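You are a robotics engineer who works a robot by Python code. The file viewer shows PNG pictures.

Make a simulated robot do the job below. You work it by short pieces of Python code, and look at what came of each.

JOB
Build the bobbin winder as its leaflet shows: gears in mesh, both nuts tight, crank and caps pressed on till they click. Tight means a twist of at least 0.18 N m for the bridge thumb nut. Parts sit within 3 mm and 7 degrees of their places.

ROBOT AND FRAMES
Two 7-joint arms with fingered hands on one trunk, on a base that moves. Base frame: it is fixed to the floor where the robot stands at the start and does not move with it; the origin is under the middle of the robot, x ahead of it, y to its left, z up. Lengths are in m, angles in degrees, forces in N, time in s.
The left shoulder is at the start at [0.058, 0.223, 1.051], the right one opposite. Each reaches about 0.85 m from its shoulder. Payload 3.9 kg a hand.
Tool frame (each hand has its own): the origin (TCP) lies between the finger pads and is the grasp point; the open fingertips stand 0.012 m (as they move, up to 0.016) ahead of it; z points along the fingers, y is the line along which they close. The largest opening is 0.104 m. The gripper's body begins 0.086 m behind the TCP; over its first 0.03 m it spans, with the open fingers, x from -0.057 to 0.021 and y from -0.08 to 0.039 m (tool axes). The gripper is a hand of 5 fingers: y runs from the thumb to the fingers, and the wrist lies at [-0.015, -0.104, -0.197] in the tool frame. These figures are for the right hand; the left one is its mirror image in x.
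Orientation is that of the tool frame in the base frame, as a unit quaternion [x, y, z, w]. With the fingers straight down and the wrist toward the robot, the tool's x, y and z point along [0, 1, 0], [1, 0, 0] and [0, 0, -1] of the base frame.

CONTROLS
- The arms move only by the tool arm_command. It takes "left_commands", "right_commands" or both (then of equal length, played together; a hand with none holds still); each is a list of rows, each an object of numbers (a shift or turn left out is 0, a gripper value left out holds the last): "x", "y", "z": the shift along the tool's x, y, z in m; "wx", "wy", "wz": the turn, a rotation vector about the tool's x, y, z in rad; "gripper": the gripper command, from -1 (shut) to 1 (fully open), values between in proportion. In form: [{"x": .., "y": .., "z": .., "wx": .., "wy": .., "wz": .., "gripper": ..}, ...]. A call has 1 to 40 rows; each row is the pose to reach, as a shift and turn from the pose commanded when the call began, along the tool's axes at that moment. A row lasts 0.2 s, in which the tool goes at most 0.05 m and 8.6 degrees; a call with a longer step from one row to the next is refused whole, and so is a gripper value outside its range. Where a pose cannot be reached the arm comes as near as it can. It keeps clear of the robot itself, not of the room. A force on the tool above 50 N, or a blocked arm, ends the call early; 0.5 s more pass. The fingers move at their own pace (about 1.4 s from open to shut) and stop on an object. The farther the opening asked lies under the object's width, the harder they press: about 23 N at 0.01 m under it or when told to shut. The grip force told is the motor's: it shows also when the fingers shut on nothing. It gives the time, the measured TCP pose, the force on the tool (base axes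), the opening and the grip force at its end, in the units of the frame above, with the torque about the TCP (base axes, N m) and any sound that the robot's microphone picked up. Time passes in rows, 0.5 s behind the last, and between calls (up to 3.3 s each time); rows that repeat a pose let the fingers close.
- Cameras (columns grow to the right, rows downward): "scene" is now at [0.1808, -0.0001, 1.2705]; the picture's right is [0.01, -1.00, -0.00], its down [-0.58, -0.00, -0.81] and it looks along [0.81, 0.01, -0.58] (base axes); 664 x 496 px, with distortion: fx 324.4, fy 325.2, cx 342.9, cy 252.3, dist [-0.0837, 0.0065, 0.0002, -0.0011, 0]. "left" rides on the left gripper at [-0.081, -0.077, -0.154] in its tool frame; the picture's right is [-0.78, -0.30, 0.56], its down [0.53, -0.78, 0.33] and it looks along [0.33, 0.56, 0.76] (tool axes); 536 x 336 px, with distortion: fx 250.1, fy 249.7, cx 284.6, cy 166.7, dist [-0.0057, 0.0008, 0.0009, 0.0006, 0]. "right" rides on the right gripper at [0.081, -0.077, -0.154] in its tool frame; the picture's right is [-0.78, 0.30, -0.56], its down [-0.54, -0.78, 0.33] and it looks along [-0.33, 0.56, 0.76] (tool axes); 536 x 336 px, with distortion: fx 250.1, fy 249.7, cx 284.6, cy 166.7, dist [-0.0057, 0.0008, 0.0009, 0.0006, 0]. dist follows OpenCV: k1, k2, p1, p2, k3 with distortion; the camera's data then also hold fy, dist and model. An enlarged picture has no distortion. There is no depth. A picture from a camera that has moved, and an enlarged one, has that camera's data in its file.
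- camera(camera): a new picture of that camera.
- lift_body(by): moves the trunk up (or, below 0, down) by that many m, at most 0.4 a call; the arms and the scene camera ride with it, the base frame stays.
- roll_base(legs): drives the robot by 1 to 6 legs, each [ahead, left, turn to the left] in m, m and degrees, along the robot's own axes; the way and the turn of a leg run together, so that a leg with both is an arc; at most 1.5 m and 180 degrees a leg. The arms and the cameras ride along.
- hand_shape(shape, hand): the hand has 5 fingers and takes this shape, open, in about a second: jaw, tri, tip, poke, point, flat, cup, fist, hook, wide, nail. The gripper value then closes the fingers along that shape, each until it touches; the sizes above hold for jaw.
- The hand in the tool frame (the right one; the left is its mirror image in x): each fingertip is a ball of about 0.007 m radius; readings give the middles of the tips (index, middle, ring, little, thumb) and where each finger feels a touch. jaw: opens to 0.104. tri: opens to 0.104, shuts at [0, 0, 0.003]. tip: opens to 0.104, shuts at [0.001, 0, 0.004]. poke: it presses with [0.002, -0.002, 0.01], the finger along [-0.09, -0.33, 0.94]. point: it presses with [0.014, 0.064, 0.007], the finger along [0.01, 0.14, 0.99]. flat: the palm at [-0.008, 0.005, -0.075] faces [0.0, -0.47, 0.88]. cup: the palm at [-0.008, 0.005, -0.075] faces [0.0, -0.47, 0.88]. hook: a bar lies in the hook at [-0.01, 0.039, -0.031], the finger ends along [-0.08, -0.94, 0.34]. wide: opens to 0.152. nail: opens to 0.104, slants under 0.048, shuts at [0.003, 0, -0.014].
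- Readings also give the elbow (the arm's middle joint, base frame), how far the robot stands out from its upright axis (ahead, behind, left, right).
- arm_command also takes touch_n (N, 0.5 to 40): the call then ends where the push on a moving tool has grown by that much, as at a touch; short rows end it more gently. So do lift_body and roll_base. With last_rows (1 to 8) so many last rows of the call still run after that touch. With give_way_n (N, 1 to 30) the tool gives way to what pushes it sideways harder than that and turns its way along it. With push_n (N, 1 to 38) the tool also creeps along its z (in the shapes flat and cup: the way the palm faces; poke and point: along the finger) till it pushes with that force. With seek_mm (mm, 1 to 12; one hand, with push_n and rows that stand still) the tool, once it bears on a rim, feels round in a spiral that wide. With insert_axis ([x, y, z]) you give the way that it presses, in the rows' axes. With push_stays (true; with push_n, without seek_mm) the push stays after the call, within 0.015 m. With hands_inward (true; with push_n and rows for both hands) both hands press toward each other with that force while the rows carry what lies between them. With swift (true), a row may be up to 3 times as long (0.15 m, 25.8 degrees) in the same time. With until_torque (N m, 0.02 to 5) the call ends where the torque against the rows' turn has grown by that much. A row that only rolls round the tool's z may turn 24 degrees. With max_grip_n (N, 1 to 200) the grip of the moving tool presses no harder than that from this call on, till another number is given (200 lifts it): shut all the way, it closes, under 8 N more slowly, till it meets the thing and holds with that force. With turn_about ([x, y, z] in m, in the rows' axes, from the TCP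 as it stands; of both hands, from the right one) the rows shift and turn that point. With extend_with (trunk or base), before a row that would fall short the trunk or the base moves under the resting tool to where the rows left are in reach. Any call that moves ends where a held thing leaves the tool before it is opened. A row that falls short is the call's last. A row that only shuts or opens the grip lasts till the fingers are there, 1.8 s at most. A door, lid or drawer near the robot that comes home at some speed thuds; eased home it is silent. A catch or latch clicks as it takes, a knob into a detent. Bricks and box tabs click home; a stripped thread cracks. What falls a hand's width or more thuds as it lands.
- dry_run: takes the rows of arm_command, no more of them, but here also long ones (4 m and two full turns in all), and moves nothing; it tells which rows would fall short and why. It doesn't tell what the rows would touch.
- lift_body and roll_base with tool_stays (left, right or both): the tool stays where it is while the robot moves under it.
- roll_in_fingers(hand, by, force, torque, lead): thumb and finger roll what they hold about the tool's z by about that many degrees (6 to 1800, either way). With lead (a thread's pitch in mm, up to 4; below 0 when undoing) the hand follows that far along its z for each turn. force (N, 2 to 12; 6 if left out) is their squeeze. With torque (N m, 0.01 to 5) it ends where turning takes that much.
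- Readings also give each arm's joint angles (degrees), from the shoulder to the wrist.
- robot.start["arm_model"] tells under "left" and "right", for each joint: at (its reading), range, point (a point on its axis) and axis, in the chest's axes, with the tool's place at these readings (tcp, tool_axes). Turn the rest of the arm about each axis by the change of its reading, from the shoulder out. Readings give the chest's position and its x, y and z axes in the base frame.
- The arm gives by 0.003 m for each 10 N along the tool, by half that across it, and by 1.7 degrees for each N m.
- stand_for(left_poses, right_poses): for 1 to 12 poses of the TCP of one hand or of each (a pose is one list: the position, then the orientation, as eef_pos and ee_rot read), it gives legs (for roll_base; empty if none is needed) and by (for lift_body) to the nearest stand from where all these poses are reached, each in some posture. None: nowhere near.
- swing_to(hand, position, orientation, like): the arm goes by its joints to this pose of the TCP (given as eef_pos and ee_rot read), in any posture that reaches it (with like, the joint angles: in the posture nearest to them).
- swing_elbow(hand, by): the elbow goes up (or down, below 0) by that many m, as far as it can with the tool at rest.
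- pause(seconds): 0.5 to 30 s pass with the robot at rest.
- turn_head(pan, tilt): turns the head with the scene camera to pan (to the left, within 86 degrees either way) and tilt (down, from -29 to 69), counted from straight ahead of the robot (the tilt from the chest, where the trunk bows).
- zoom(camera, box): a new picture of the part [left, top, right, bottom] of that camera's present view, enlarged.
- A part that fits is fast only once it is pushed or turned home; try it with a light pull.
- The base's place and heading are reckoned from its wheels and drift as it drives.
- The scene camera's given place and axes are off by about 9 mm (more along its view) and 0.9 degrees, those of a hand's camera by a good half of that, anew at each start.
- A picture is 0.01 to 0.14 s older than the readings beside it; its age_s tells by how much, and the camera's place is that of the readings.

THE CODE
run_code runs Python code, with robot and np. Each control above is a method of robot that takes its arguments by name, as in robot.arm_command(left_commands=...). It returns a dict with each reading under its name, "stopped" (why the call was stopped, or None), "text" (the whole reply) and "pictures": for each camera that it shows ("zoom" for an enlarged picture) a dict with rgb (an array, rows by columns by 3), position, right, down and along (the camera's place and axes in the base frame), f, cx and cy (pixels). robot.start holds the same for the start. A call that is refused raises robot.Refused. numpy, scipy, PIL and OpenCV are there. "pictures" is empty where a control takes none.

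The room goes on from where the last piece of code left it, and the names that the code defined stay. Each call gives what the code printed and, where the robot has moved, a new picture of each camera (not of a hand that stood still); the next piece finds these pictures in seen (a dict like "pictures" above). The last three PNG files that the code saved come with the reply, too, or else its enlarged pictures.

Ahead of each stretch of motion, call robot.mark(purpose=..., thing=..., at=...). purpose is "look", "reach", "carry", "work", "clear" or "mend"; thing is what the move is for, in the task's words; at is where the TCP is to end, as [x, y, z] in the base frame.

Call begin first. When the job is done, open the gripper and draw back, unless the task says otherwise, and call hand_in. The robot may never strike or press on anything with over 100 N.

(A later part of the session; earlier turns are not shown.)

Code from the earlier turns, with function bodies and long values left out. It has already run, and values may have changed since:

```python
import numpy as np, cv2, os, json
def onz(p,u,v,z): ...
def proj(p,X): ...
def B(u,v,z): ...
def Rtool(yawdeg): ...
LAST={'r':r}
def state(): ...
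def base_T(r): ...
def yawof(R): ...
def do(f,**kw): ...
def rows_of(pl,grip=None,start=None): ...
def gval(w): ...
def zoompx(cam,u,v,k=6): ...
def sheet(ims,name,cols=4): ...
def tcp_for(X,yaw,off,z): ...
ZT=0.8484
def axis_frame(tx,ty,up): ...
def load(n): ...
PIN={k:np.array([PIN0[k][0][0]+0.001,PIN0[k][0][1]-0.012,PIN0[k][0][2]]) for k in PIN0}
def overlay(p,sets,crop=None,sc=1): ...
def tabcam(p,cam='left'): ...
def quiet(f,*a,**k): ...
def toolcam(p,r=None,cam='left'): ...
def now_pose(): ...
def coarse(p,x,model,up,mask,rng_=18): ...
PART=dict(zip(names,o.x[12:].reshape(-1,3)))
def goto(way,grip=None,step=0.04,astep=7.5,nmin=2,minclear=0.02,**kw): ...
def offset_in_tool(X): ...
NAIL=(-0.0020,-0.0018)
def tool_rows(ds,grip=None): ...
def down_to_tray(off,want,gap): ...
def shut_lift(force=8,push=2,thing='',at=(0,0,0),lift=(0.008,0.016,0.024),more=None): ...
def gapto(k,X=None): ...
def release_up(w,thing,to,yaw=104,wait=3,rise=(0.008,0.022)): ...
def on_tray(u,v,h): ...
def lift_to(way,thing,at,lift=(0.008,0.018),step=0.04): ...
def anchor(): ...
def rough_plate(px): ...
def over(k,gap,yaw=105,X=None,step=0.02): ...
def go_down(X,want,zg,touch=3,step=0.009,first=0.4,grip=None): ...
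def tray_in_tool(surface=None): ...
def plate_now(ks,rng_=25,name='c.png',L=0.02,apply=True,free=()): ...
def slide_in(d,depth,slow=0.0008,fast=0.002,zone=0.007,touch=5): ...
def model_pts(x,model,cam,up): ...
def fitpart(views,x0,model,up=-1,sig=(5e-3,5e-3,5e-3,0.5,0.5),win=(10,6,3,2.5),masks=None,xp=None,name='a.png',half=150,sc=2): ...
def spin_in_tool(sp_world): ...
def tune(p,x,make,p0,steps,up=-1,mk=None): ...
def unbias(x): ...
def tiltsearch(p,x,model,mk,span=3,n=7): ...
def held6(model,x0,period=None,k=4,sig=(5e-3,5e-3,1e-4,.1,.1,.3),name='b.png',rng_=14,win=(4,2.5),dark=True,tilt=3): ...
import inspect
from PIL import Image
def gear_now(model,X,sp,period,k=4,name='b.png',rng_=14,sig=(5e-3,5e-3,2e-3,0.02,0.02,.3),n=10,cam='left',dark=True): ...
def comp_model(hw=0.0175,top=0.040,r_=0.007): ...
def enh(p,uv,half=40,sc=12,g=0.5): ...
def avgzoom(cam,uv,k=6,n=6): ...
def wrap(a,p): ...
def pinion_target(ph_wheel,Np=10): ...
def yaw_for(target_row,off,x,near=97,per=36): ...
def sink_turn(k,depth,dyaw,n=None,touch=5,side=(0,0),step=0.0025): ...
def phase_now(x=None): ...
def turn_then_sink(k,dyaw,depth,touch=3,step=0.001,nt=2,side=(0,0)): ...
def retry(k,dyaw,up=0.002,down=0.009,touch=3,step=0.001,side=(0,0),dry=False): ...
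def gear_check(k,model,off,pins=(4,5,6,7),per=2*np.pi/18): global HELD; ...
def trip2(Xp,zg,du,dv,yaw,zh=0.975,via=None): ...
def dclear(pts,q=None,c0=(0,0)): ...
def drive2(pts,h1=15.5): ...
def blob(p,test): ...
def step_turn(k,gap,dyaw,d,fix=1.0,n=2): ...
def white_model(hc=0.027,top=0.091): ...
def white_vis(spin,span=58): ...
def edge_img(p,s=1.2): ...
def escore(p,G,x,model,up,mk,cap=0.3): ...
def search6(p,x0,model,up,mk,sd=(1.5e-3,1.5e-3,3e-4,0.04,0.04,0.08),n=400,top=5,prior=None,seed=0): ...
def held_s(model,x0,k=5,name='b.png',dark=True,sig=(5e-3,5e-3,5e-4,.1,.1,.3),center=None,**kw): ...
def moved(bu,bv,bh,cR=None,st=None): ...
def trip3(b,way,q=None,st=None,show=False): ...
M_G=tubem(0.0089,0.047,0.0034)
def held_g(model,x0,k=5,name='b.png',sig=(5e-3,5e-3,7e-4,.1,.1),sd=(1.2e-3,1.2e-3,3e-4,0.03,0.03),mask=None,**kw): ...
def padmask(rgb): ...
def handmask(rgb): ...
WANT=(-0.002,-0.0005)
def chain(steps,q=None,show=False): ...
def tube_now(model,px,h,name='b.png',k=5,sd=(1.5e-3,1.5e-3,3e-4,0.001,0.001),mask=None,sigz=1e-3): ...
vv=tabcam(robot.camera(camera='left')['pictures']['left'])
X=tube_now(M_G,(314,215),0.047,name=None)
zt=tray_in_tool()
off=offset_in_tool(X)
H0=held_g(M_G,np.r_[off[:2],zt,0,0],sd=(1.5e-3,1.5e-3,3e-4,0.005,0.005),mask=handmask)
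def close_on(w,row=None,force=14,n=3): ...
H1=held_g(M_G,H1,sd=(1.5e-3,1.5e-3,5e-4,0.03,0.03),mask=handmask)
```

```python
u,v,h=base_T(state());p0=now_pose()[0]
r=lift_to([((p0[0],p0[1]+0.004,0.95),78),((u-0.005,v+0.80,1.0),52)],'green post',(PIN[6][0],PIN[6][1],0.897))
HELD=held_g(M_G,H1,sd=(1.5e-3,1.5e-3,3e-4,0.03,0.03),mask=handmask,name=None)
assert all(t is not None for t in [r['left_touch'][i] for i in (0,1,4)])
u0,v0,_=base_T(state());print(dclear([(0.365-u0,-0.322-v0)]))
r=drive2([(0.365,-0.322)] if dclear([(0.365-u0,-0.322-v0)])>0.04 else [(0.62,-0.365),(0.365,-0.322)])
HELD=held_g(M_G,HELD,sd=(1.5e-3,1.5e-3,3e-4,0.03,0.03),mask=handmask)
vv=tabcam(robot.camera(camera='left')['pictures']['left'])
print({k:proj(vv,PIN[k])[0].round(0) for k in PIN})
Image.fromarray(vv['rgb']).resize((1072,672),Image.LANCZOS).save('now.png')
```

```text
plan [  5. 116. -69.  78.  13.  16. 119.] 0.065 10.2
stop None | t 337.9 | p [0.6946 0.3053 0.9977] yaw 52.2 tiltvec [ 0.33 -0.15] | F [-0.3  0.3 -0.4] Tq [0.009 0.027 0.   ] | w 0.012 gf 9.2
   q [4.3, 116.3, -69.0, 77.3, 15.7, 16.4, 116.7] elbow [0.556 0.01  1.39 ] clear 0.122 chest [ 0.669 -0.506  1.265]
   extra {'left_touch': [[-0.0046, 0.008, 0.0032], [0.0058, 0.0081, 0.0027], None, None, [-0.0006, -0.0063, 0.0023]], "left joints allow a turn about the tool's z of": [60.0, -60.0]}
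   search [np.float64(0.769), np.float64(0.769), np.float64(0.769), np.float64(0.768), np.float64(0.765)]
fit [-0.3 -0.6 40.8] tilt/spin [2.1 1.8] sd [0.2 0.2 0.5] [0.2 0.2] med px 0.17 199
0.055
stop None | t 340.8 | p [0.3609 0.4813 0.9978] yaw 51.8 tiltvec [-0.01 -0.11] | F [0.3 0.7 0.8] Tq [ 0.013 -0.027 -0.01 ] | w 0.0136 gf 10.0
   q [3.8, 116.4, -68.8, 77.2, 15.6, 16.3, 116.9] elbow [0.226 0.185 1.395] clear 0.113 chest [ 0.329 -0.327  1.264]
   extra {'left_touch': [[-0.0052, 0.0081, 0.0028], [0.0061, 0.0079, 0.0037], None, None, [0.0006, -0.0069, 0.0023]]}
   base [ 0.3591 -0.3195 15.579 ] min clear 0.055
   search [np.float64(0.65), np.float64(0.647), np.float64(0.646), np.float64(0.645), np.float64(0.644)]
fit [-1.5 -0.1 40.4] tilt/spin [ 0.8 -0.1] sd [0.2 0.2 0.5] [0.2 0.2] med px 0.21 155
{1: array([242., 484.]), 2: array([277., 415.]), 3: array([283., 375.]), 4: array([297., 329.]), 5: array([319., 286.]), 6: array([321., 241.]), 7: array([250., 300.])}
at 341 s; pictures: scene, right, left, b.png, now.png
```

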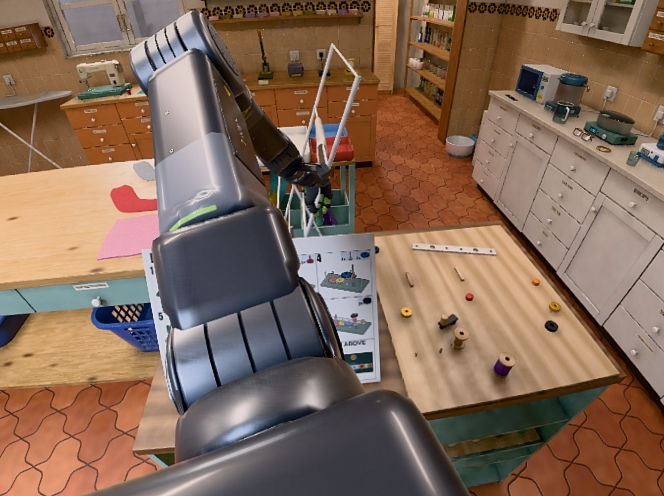

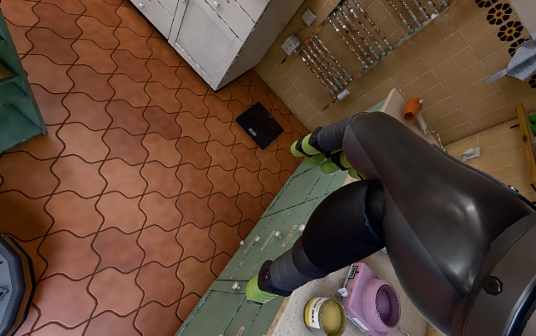

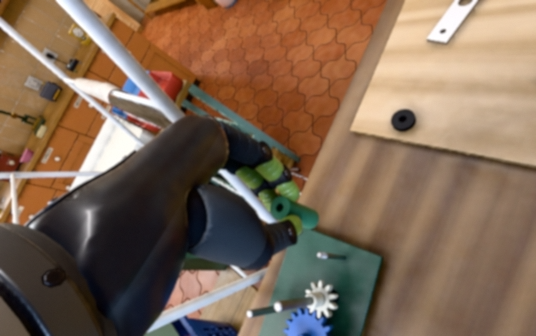

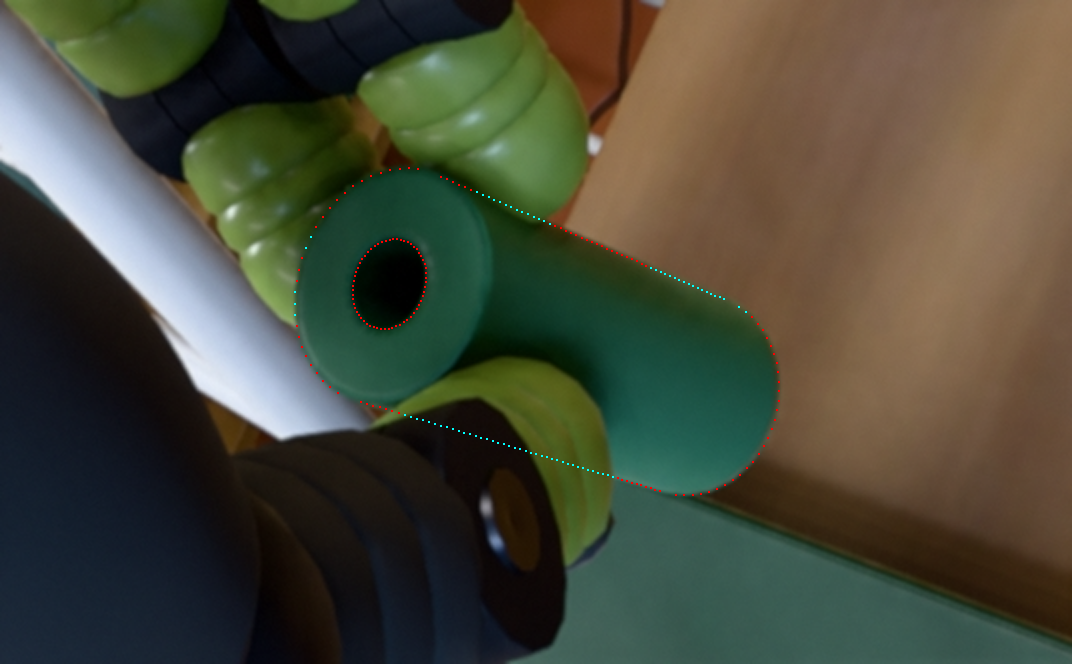

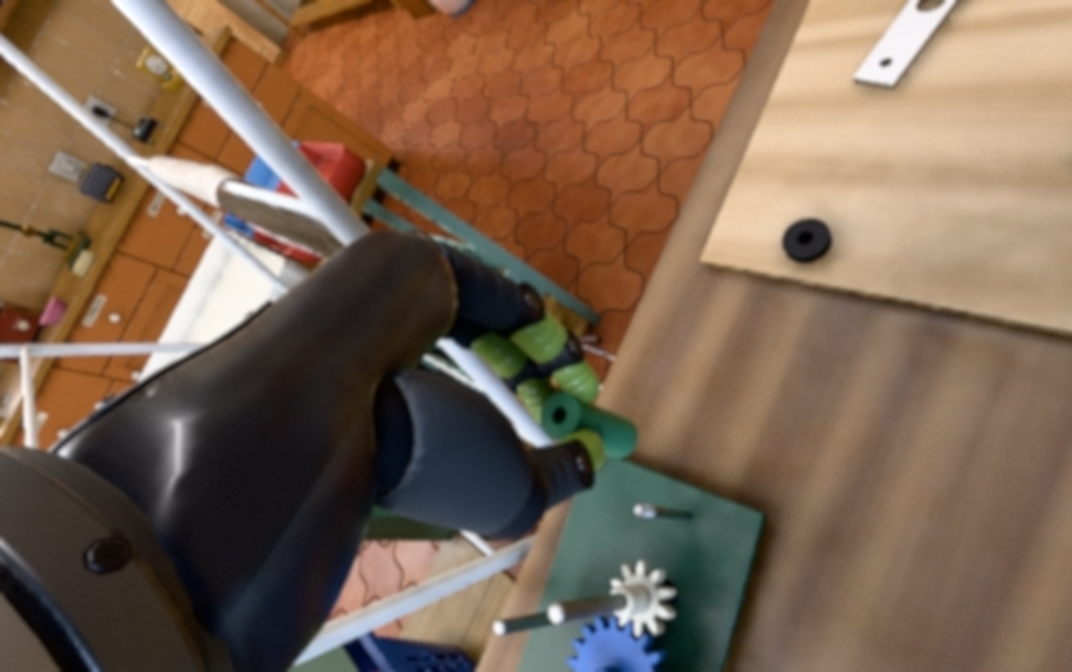

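```python
rough_plate({6:(319,255),7:(250,314)})
plate_now([6,'f6',7],L=0.005);anchor()
robot.mark(purpose='carry',thing='green post',at=list(B(PIN[6][0],PIN[6][1],0.897)))
r=over(6,0.010,yaw=52,step=0.012)
HELD=held_g(M_G,HELD,sd=(1e-3,1e-3,3e-4,0.02,0.02),mask=handmask)
Image.fromarray(robot.camera(camera='left')['pictures']['left']['rgb']).resize((1072,672),Image.LANCZOS).save('now.png')
```

```text
rough [0.2264 0.4606] 8.246830797936093
   plate [0.2257 0.462  0.9095] row 7.69 tilt [ 0.05 -0.03] moved [-0.8  1.4 -0.4] resid [-0.2 -0.5  0.4  0.5 -0.1  0.2 -0.4 -1.   0.3 -0.1] 
   reframed: base [ 0.3605 -0.3149 14.6864] tcp [0.3747 0.4858 0.9978]
   plan: rows 6 q [ 17. 114. -80.  79.  17.  13. 110.] clear 0.102 max dq 3.0
stop None | t 342.3 | p [0.3452 0.482  0.9711] yaw 52.1 tiltvec [0.33 0.89] | F [0.5 0.7 0.2] Tq [-0.009 -0.004  0.   ] | w 0.0136 gf 9.5
   q [16.3, 113.7, -79.7, 78.3, 17.8, 13.3, 109.5] elbow [0.207 0.195 1.374] clear 0.102 chest [ 0.333 -0.324  1.264]
   extra {'left_touch': [[-0.0045, 0.0077, 0.0034], [0.0063, 0.0074, 0.003], None, None, [-0.0005, -0.0072, 0.001]], "left joints allow a turn about the tool's z of": [60.0, -60.0]}
   search [np.float64(0.661), np.float64(0.661), np.float64(0.661), np.float64(0.652), np.float64(0.647)]
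fit [-1.6 -0.2 40.1] tilt/spin [ 0.8 -0.1] sd [0.2 0.2 0.5] [0.2 0.2] med px 0.19 153
at 342 s; pictures: scene, left, c.png, b.png, now.png
```

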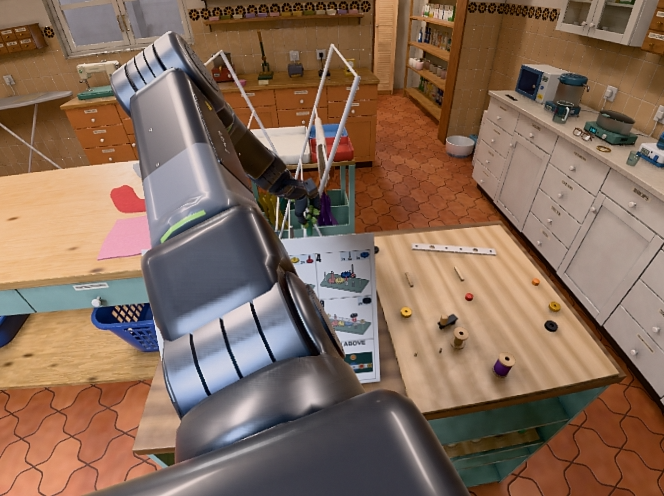

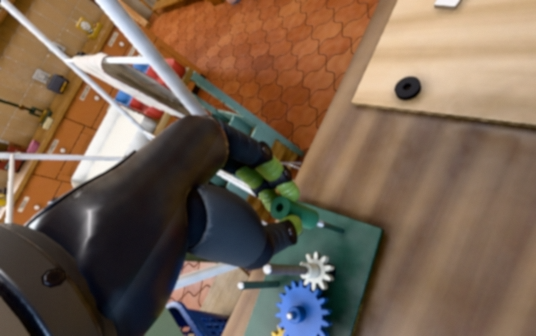

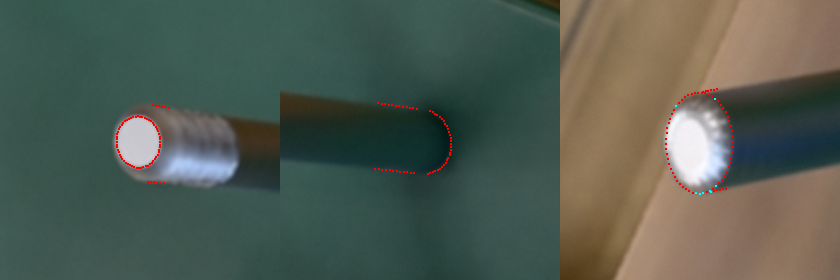

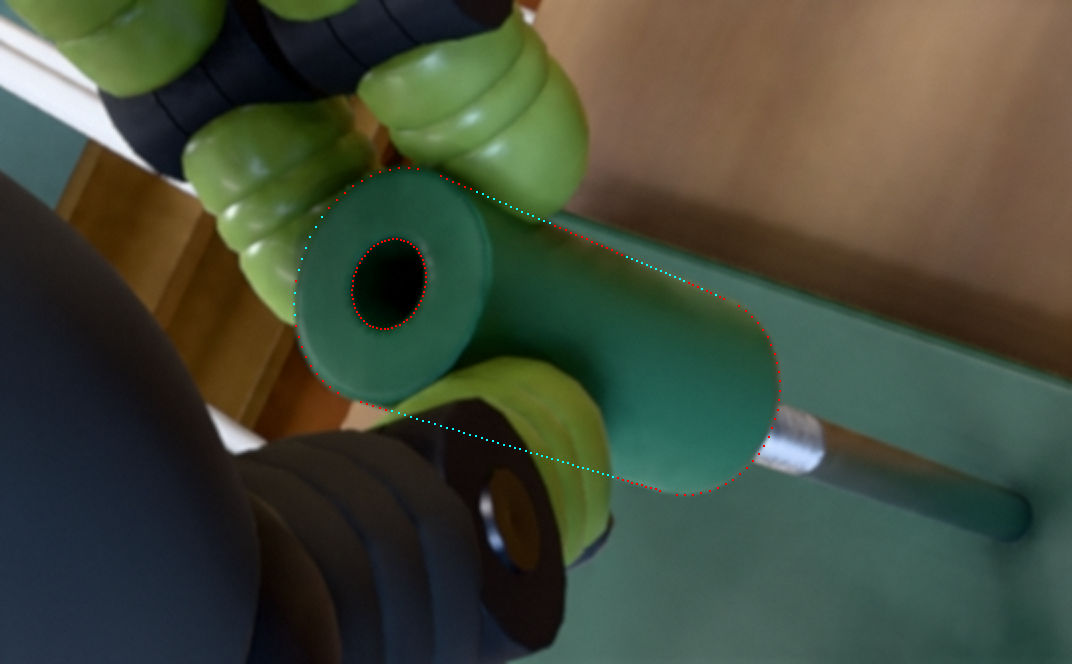

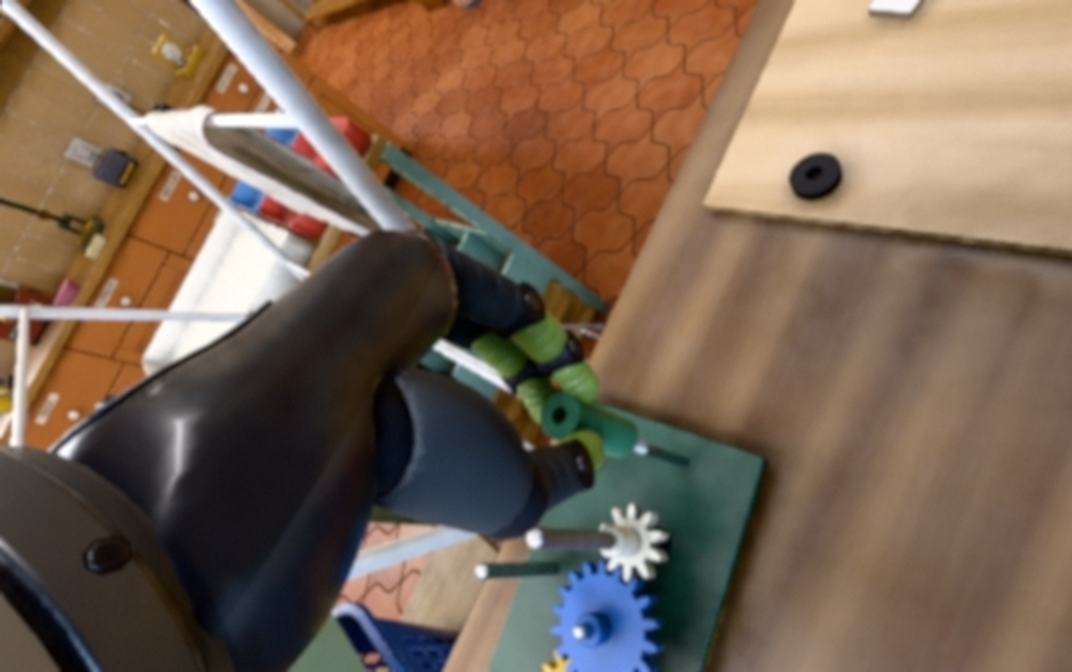

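```python
plate_now([4,7,'f6'],L=0.005,name=None);d=gapto(6)
print('spindle top in tool',offset_in_tool(np.r_[PIN[5][:2],0.967]))
r=step_turn(6,0.002,0,d)
plate_now([4,7,'f6'],L=0.005)
HELD=held_g(M_G,HELD,sd=(1e-3,1e-3,3e-4,0.02,0.02),mask=padmask)
d=gapto(6)
```

```text
plate [0.2394 0.4677 0.91  ] row 6.76 tilt [ 0.03 -0.02] moved [ 0.2 -1.   0.4] resid [-0.2 -0.5 -0.   0.4  0.4  0.2  0.1 -0.1  0.2 -0.1] 
   pin - part (mm) [ -0.99   1.04 -10.11] lean [0.1 0.1]
spindle top in tool [ 0.0319 -0.0311  0.0039]
stop None | t 343.2 | p [0.3448 0.4829 0.9633] yaw 51.9 tiltvec [0.49 1.33] | F [-0.5  0.4 -0.4] Tq [0.045 0.022 0.   ] | w 0.0135 gf 9.6
   q [18.3, 112.5, -81.2, 77.6, 18.1, 12.7, 108.1] elbow [0.207 0.193 1.366] clear 0.102 chest [ 0.333 -0.324  1.264]
   extra {'left_touch': [[-0.0053, 0.0075, 0.0035], [0.0056, 0.0082, 0.0027], None, None, [0.0, -0.0067, 0.0021]], "left joints allow a turn about the tool's z of": [60.0, -60.0]}
   plate [0.2388 0.469  0.9106] row 6.85 tilt [ 0.07 -0.03] moved [-0.6  1.2  0.7] resid [-0.4 -0.4  0.4  0.3  0.2  0.2  0.9  0.2  0.4 -0.2] 
   search [np.float64(0.675), np.float64(0.675), np.float64(0.674), np.float64(0.671), np.float64(0.663)]
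fit [-1.8 -0.1 40.1] tilt/spin [0.5 0.2] sd [0.2 0.2 0.5] [0.2 0.2] med px 0.2 157
   pin - part (mm) [-0.27 -0.81 -2.74] lean [-0.  -0.8]
at 343 s; pictures: scene, left, c.png, b.png
```

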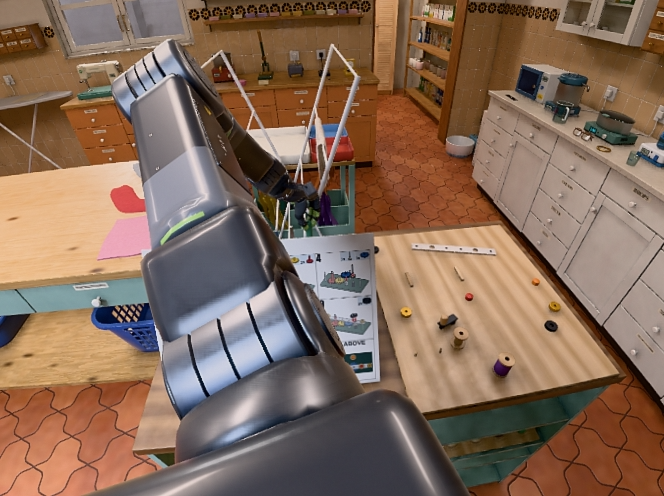

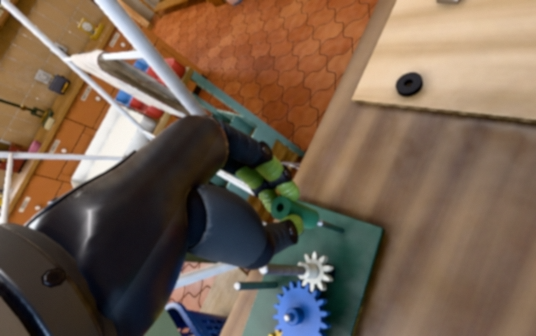

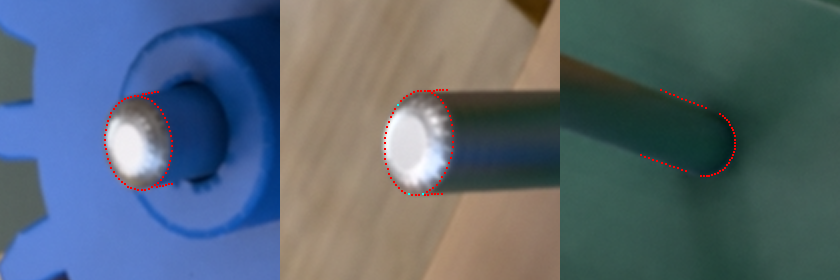

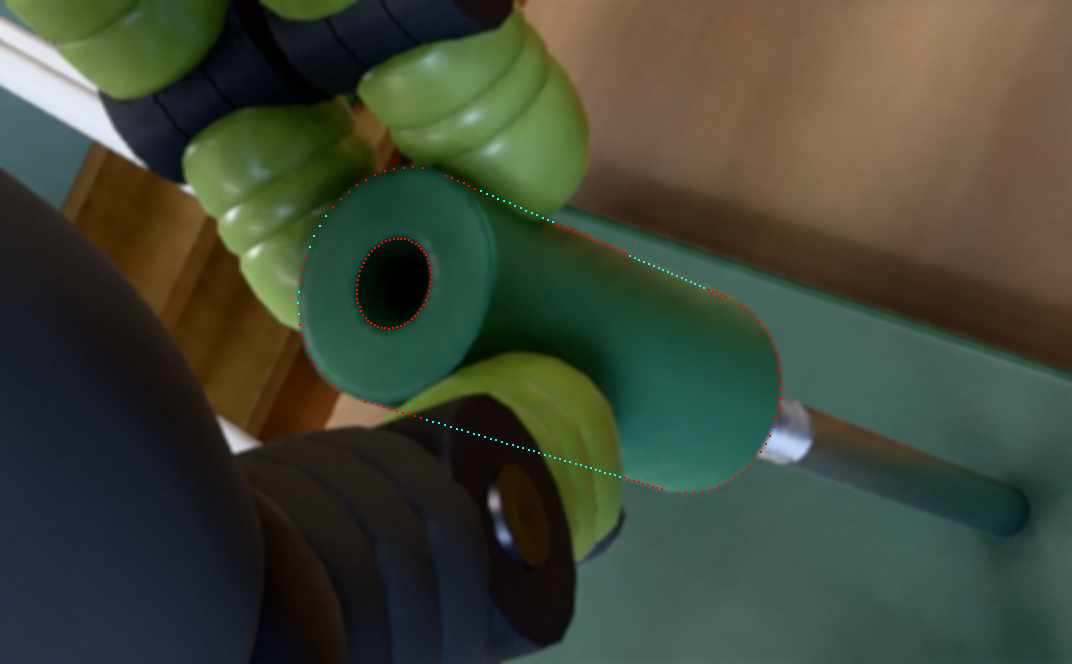

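```python
r=slide_in(np.array([-0.0003,-0.001,-0.0022]),0.064,fast=0.003,touch=3)
HELD=held_g(M_G,HELD,sd=(1e-3,1e-3,5e-4,0.02,0.02),mask=padmask)
d=gapto(6);print('spindle top in tool',offset_in_tool(np.r_[PIN[5][:2],0.967]))
```

```text
stop None | t 349.4 | p [0.345  0.4822 0.8969] yaw 51.9 tiltvec [0.49 1.33] | F [0.5 1.7 1.6] Tq [ 0.009 -0.018  0.   ] | w 0.0123 gf 10.7
   q [32.3, 103.7, -94.0, 72.4, 22.7, 9.7, 98.6] elbow [0.198 0.207 1.314] clear 0.076 chest [ 0.333 -0.323  1.264]
   extra {'left_touch': [[-0.0054, 0.009, 0.003], [0.0059, 0.0081, 0.0047], None, None, [-0.0002, -0.006, 0.0018]], "left joints allow a turn about the tool's z of": [60.0, -140.0]}
   search [np.float64(0.478), np.float64(0.476), np.float64(0.475), np.float64(0.464), np.float64(0.463)]
fit [-3.  -0.8 39.9] tilt/spin [ 2.  -1.4] sd [0.2 0.2 0.5] [0.2 0.2] med px 0.38 161
   pin - part (mm) [-0.2   2.87 64.08] lean [-0.3  1.3]
spindle top in tool [ 0.0316 -0.0277 -0.0699]
at 349 s; pictures: scene, left, b.png
```

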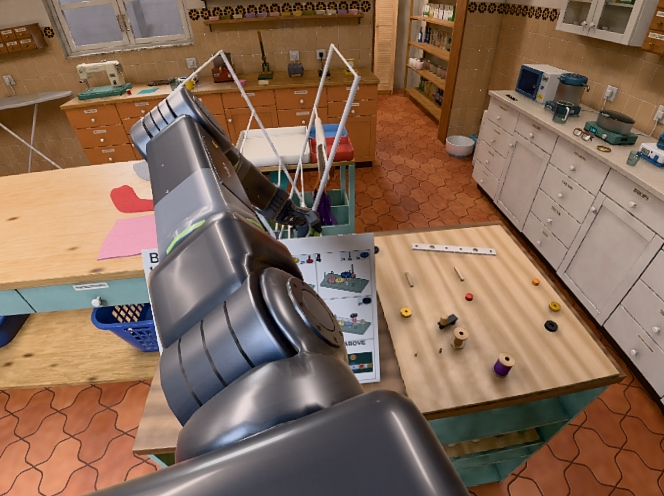

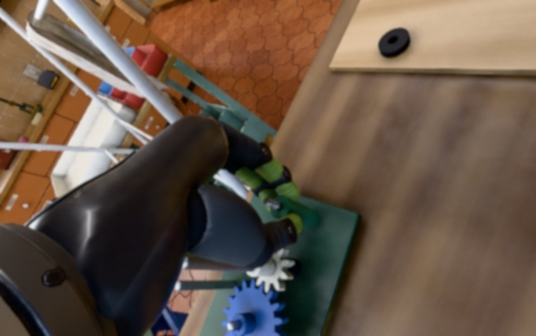

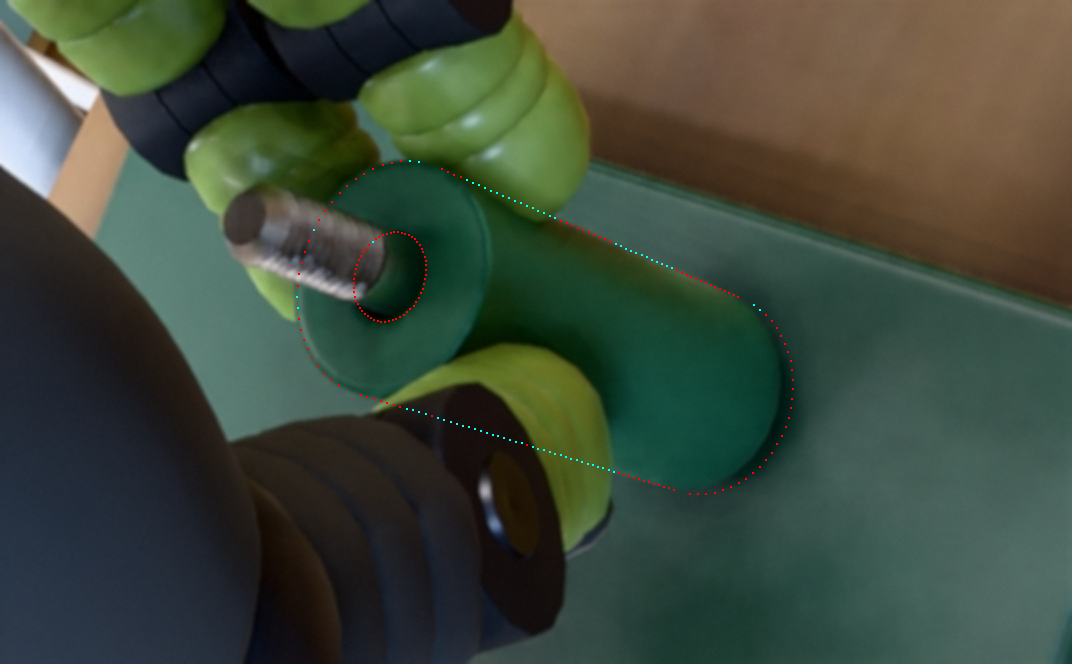

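```python
u,v,h=base_T(state())
r=release_up(0.030,'green post',(u-0.02,0.46,1.0),yaw=74,wait=3,rise=(0.008,0.025,0.05,0.075,0.09))
v_=tabcam(robot.camera(camera='scene')['pictures']['scene'],'scene');pb=tabcam(zoompx('scene',*proj(v_,np.array([0.72,0.42,0.85]))[0],4),'scene')
sheet([load('003_zoom')['rgb'],load('026_zoom')['rgb'],pb['rgb']],'a.png',3)
```

```text
plan [  0. 124. -72.  92.  31.  -2. 124.] 0.075 4.9
stop None | t 353.2 | p [0.3397 0.4599 0.9998] yaw 73.7 tiltvec [ 0.12 -0.1 ] | F [ 0.8  0.6 -0.5] Tq [ 0.031 -0.018  0.   ] | w 0.0285 gf 0.0
   q [0.4, 123.6, -71.6, 91.7, 30.8, -1.0, 123.5] elbow [0.246 0.179 1.431] clear 0.104 chest [ 0.333 -0.324  1.264]
   extra {"left joints allow a turn about the tool's z of": [100.0, -40.0]}
at 353 s; pictures: scene, left, a.png
```

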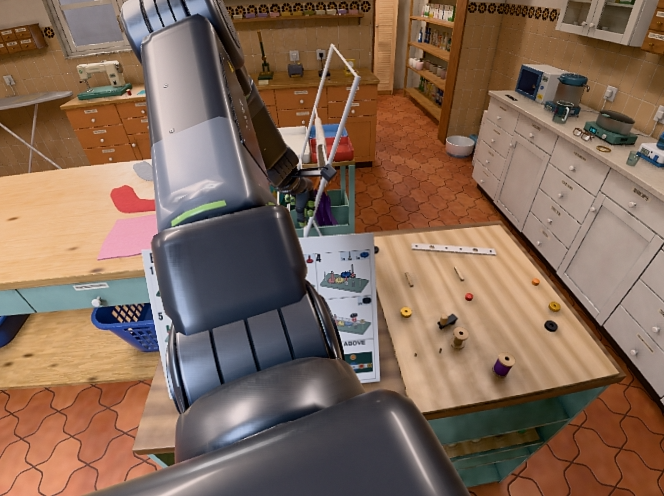

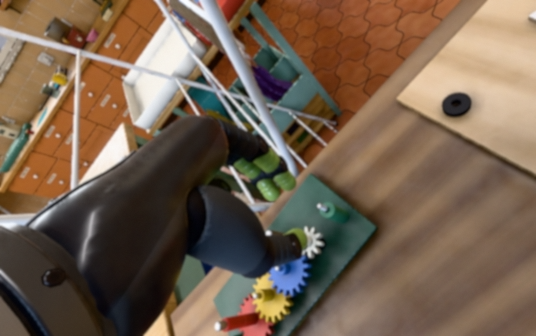

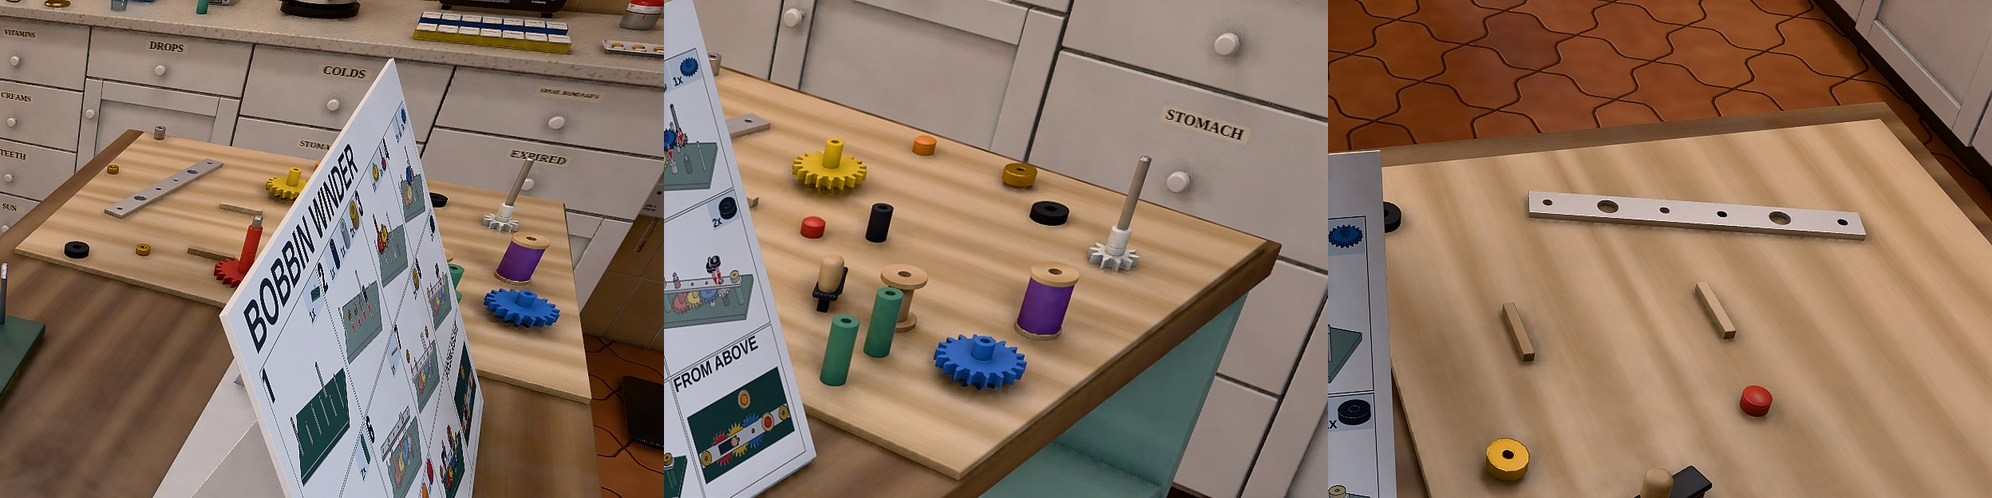

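```python
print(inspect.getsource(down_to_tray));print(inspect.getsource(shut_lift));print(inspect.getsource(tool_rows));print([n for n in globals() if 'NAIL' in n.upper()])
NAILP=(-0.0016,-0.0015)
BC=np.r_[(PART['bh3'][:2]+PART['bh4'][:2])/2,ZT];print(BC,np.degrees(np.arctan2(*(PART['bh6']-PART['bh1'])[1::-1])))
robot.mark(purpose='reach',thing='bridge',at=list(B(BC[0],BC[1],0.89)))
r=drive2([(0.80,-0.325)])
r=do('hand_shape',shape='nail',hand='left')
r=goto([(tcp_for(BC,75.6,NAILP,0.892),75.6)],grip=gval(0.036))
Image.fromarray(robot.camera(camera='left')['pictures']['left']['rgb']).resize((1072,672),Image.LANCZOS).save('now.png')
```

```text
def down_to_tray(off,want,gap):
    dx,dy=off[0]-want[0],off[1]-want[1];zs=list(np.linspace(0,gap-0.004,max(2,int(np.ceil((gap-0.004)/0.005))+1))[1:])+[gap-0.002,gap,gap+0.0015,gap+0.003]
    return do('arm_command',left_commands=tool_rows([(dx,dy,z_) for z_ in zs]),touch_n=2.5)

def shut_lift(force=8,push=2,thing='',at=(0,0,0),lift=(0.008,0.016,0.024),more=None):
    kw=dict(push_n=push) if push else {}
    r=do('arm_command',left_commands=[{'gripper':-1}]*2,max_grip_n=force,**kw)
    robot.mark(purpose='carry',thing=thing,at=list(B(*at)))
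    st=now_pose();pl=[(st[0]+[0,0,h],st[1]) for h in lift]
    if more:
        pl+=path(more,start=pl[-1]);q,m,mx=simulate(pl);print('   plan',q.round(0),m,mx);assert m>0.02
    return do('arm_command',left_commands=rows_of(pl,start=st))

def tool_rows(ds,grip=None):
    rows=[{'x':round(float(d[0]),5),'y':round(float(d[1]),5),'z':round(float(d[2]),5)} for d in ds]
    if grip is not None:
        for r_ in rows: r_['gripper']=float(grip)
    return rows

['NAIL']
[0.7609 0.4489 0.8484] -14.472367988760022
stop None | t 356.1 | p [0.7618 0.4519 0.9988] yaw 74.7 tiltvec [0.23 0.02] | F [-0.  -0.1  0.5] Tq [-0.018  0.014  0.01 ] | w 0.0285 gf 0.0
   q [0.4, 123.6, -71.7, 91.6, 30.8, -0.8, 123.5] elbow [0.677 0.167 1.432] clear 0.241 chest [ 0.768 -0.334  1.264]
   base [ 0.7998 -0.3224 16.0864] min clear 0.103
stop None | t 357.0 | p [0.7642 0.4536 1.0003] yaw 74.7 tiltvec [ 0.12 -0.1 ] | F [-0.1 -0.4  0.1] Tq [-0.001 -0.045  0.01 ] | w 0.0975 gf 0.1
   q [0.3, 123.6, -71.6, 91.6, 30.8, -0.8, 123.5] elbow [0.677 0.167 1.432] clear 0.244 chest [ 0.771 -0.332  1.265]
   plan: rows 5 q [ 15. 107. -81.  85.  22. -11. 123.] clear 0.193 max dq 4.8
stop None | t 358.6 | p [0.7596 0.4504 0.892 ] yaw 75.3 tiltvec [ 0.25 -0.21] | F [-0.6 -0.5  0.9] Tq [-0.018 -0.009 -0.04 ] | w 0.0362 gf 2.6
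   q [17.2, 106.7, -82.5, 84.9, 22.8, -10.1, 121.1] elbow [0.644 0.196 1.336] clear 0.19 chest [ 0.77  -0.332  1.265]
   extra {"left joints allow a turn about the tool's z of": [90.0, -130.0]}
at 359 s; pictures: scene, right, left, now.png
```

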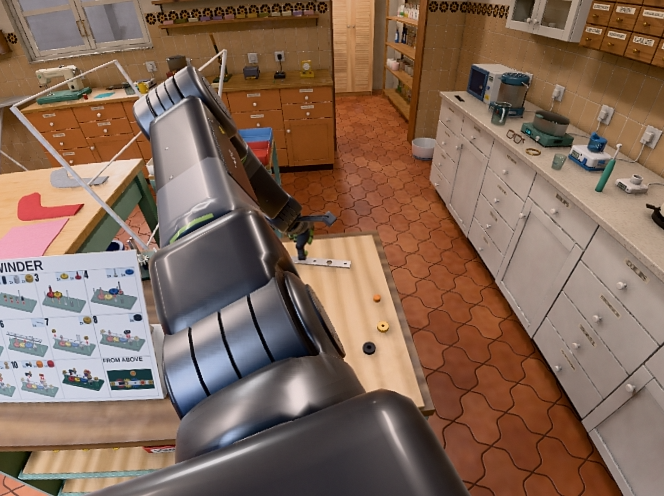

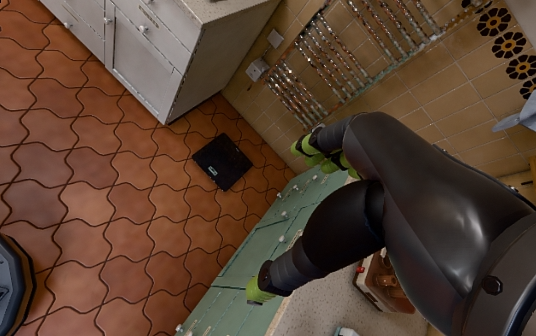

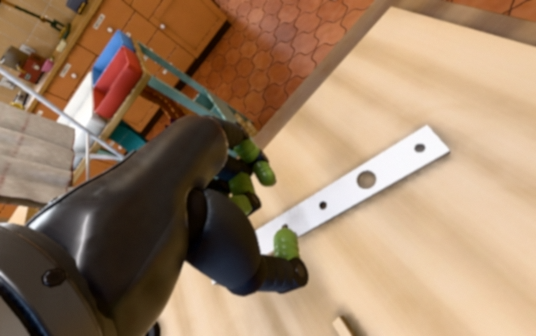

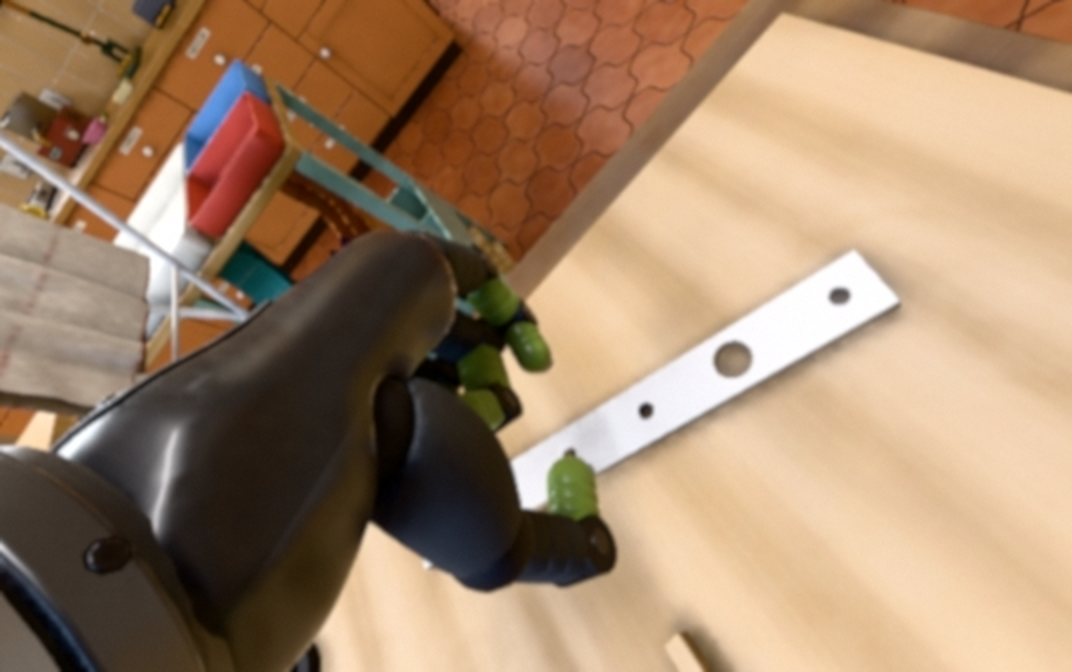

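```python
print(NAIL,state()['left_fingertips'])
def bridge_model(w=0.012,L=0.120,rs=0.0037,rl=0.008,t=0.006,x0=-0.012,holes=(0.021,0.063,0.108)):
    P=[];D=[]
    for x in np.linspace(x0,L-0.003,60):
        for y in(w,-w): P.append([x,y,t]);D.append([1.,0,0])
    for y in np.linspace(-w+0.002,w-0.002,14): P.append([L,y,t]);D.append([0,1.,0])
    for x in holes:
        r_=rl if abs(abs(x)-0.063)<1e-3 else rs
        for a in np.linspace(0,2*np.pi,40 if r_==rl else 24,endpoint=False): P.append([x+r_*np.cos(a),r_*np.sin(a),t]);D.append([-np.sin(a),np.cos(a),0])
    return [('p',np.array(P),np.array(D))]
vv=tabcam(robot.camera(camera='left')['pictures']['left'])
h4,h6=onz(vv,322.5,205,ZT+0.006),onz(vv,419.5,147.5,ZT+0.006);e=(h6-h4)/np.linalg.norm(h6-h4);print(np.linalg.norm(h6-h4))
xb=np.r_[(h4-0.021*e)[:2],ZT,0,0,np.arctan2(e[1],e[0])]
pzs=[tabcam(zoompx('left',u_,w_,6)) for u_,w_ in((320,208),(370,178),(425,150))]
M_BR=bridge_model()
xb=fitpart(pzs,xb,M_BR,up=1,sig=(5e-3,5e-3,1e-3,1e-3,1e-3,.1),win=(10,6,3),half=None,sc=1,name=None,masks=[padmask(p['rgb']) for p in pzs])
sheet([overlay(p,[model_pts(xb,M_BR,p['position'],1)[0]],sc=2) for p in pzs],'a.png',2)
```

```text
(-0.002, -0.0018) [[-0.0014, 0.0238, -0.0143], [0.009, -0.0044, -0.0475], [0.0251, -0.0066, -0.0553], [0.0365, -0.0079, -0.0619], [-0.0009, -0.0248, -0.0145]]
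0.08759238675655595
fit [758.6 453.2 849.3] tilt/spin [  0.   -0.  -14.5] sd [0.1 0.2 0.3] [0.1 0.1 0.1] med px 0.88 151
at 359 s; pictures: none, as the robot has not moved
```

```python
print(tune(pzs[2],xb,lambda w,L:bridge_model(w,L),(0.012,0.120),(0.0004,0.0006),up=1))
print(tune(pzs[1],xb,lambda rl:bridge_model(rl=rl),(0.008,),(0.0002,),up=1),tune(pzs[0],xb,lambda rs:bridge_model(rs=rs),(0.0037,),(0.0001,),up=1))
sheet([overlay(p,[model_pts(xb,M_BR,p['position'],1)[0]],sc=1) for p in pzs],'b.png',2)
```

```text
[0.0128 0.1218]
[0.008] [0.0037]
at 359 s; pictures: b.png
```

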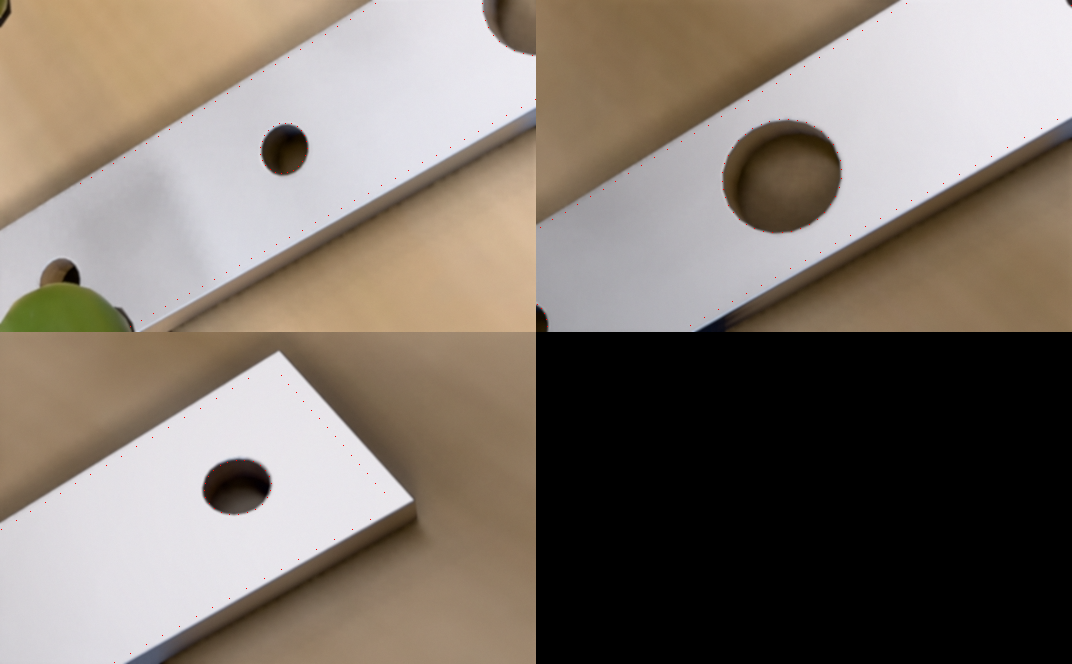

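```python
best_=None
for w_ in (0.0128,0.013,0.0132,0.0135):
    print(w_,end=' ');xx=fitpart(pzs,xb,bridge_model(w_,0.122),up=1,sig=(5e-3,5e-3,1e-3,1e-3,1e-3,.1),win=(6,3,2),name=None,masks=[padmask(p['rgb']) for p in pzs])
M_BR=bridge_model(0.013,0.122);xb=quiet(fitpart,pzs,xb,M_BR,up=1,sig=(5e-3,5e-3,1e-3,1e-3,1e-3,.1),win=(6,3,2),name=None,masks=[padmask(p['rgb']) for p in pzs])
st=now_pose();yawb=np.degrees(xb[5])+90;print(yawb,yawof(st[1]),offset_in_tool(xb[:3]))
NAILP=(-0.0015,-0.0008)
pt=tcp_for(xb[:3],yawb,NAILP,0.8413)
robot.mark(purpose='reach',thing='bridge',at=list(B(*pt)))
pl=[(np.r_[pt[:2],z_],Rtool(yawb)) for z_ in (0.880,0.868,0.856,0.849,0.8455,0.843,0.8413,0.840,0.8385)]
r=do('arm_command',left_commands=rows_of(pl,start=st),touch_n=2.5)
def bridge_views(x,xs=(0.015,0.063,0.108),k=6):
    v=toolcam(robot.camera(camera='left')['pictures']['left']);e1,e2,ax=axis_frame(x[3],x[4],-1);d_=e1*np.cos(x[5])+e2*np.sin(x[5]);out=[]
    for s in xs:
        u_,w_=proj(v,x[:3]+d_*s+ax*0.006)[0];out.append(toolcam(zoompx('left',u_,w_,k)))
    return out
def held_bridge(x0,win=(12,6,3,2),sig=(5e-3,5e-3,1e-3,.05,.05,.1),name='b.png'):
    ps=bridge_views(x0);x=fitpart(ps,x0,M_BR,up=-1,sig=sig,win=win,name=None,masks=[handmask(p['rgb']) for p in ps]);LAST['bv']=ps
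    if name: sheet([overlay(p,[model_pts(x,M_BR,p['position'],-1)[0]],sc=1) for p in ps],name,2)
    return x
ZS=[];zt=tray_in_tool();off=offset_in_tool(xb[:3]);print(off,zt)
H0=held_bridge(np.r_[off[:2],zt,0,0,spin_in_tool(xb[5])])
```

```text
0.0128 fit [758.4 452.8 849.2] tilt/spin [  0.   -0.  -14.2] sd [0.  0.1 0.2] [0.1 0.1 0. ] med px 0.49 254
0.013 fit [758.4 453.  848.7] tilt/spin [ -0.    0.  -14.2] sd [0.  0.1 0.2] [0.1 0.1 0. ] med px 0.22 254
0.0132 fit [758.5 453.1 848.5] tilt/spin [ -0.    0.  -14.2] sd [0.  0.1 0.2] [0.1 0.1 0.1] med px 0.77 249
0.0135 fit [758.5 453.3 848.6] tilt/spin [ -0.    0.  -14.3] sd [0.  0.1 0.2] [0.1 0.1 0.1] med px 0.74 200
75.81076475004988 75.34368394068385 [0.0023 0.0031 0.0425]
stop None | t 361.8 | p [0.7573 0.4552 0.8417] yaw 76.1 tiltvec [-0.14  0.22] | F [-0.   0.3  2.5] Tq [ 0.054  0.004 -0.02 ] | w 0.0366 gf 0.0
   q [25.5, 98.5, -91.5, 77.5, 14.8, -11.0, 127.5] elbow [0.646 0.199 1.29 ] clear 0.174 chest [ 0.77  -0.332  1.265]
   extra {'left_touch': [[-0.0048, 0.0214, -0.0066], None, None, None, None], "left joints allow a turn about the tool's z of": [0.0, -120.0]}
[-0.0012 -0.0025 -0.0082] -0.007304929204797972
fit [-2.1 -2.2 -8.3] tilt/spin [   0.5   -0.  -179.8] sd [0.  0.1 0.3] [0.2 0.2 0.1] med px 0.24 190
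at 362 s; pictures: scene, left, b.png
```

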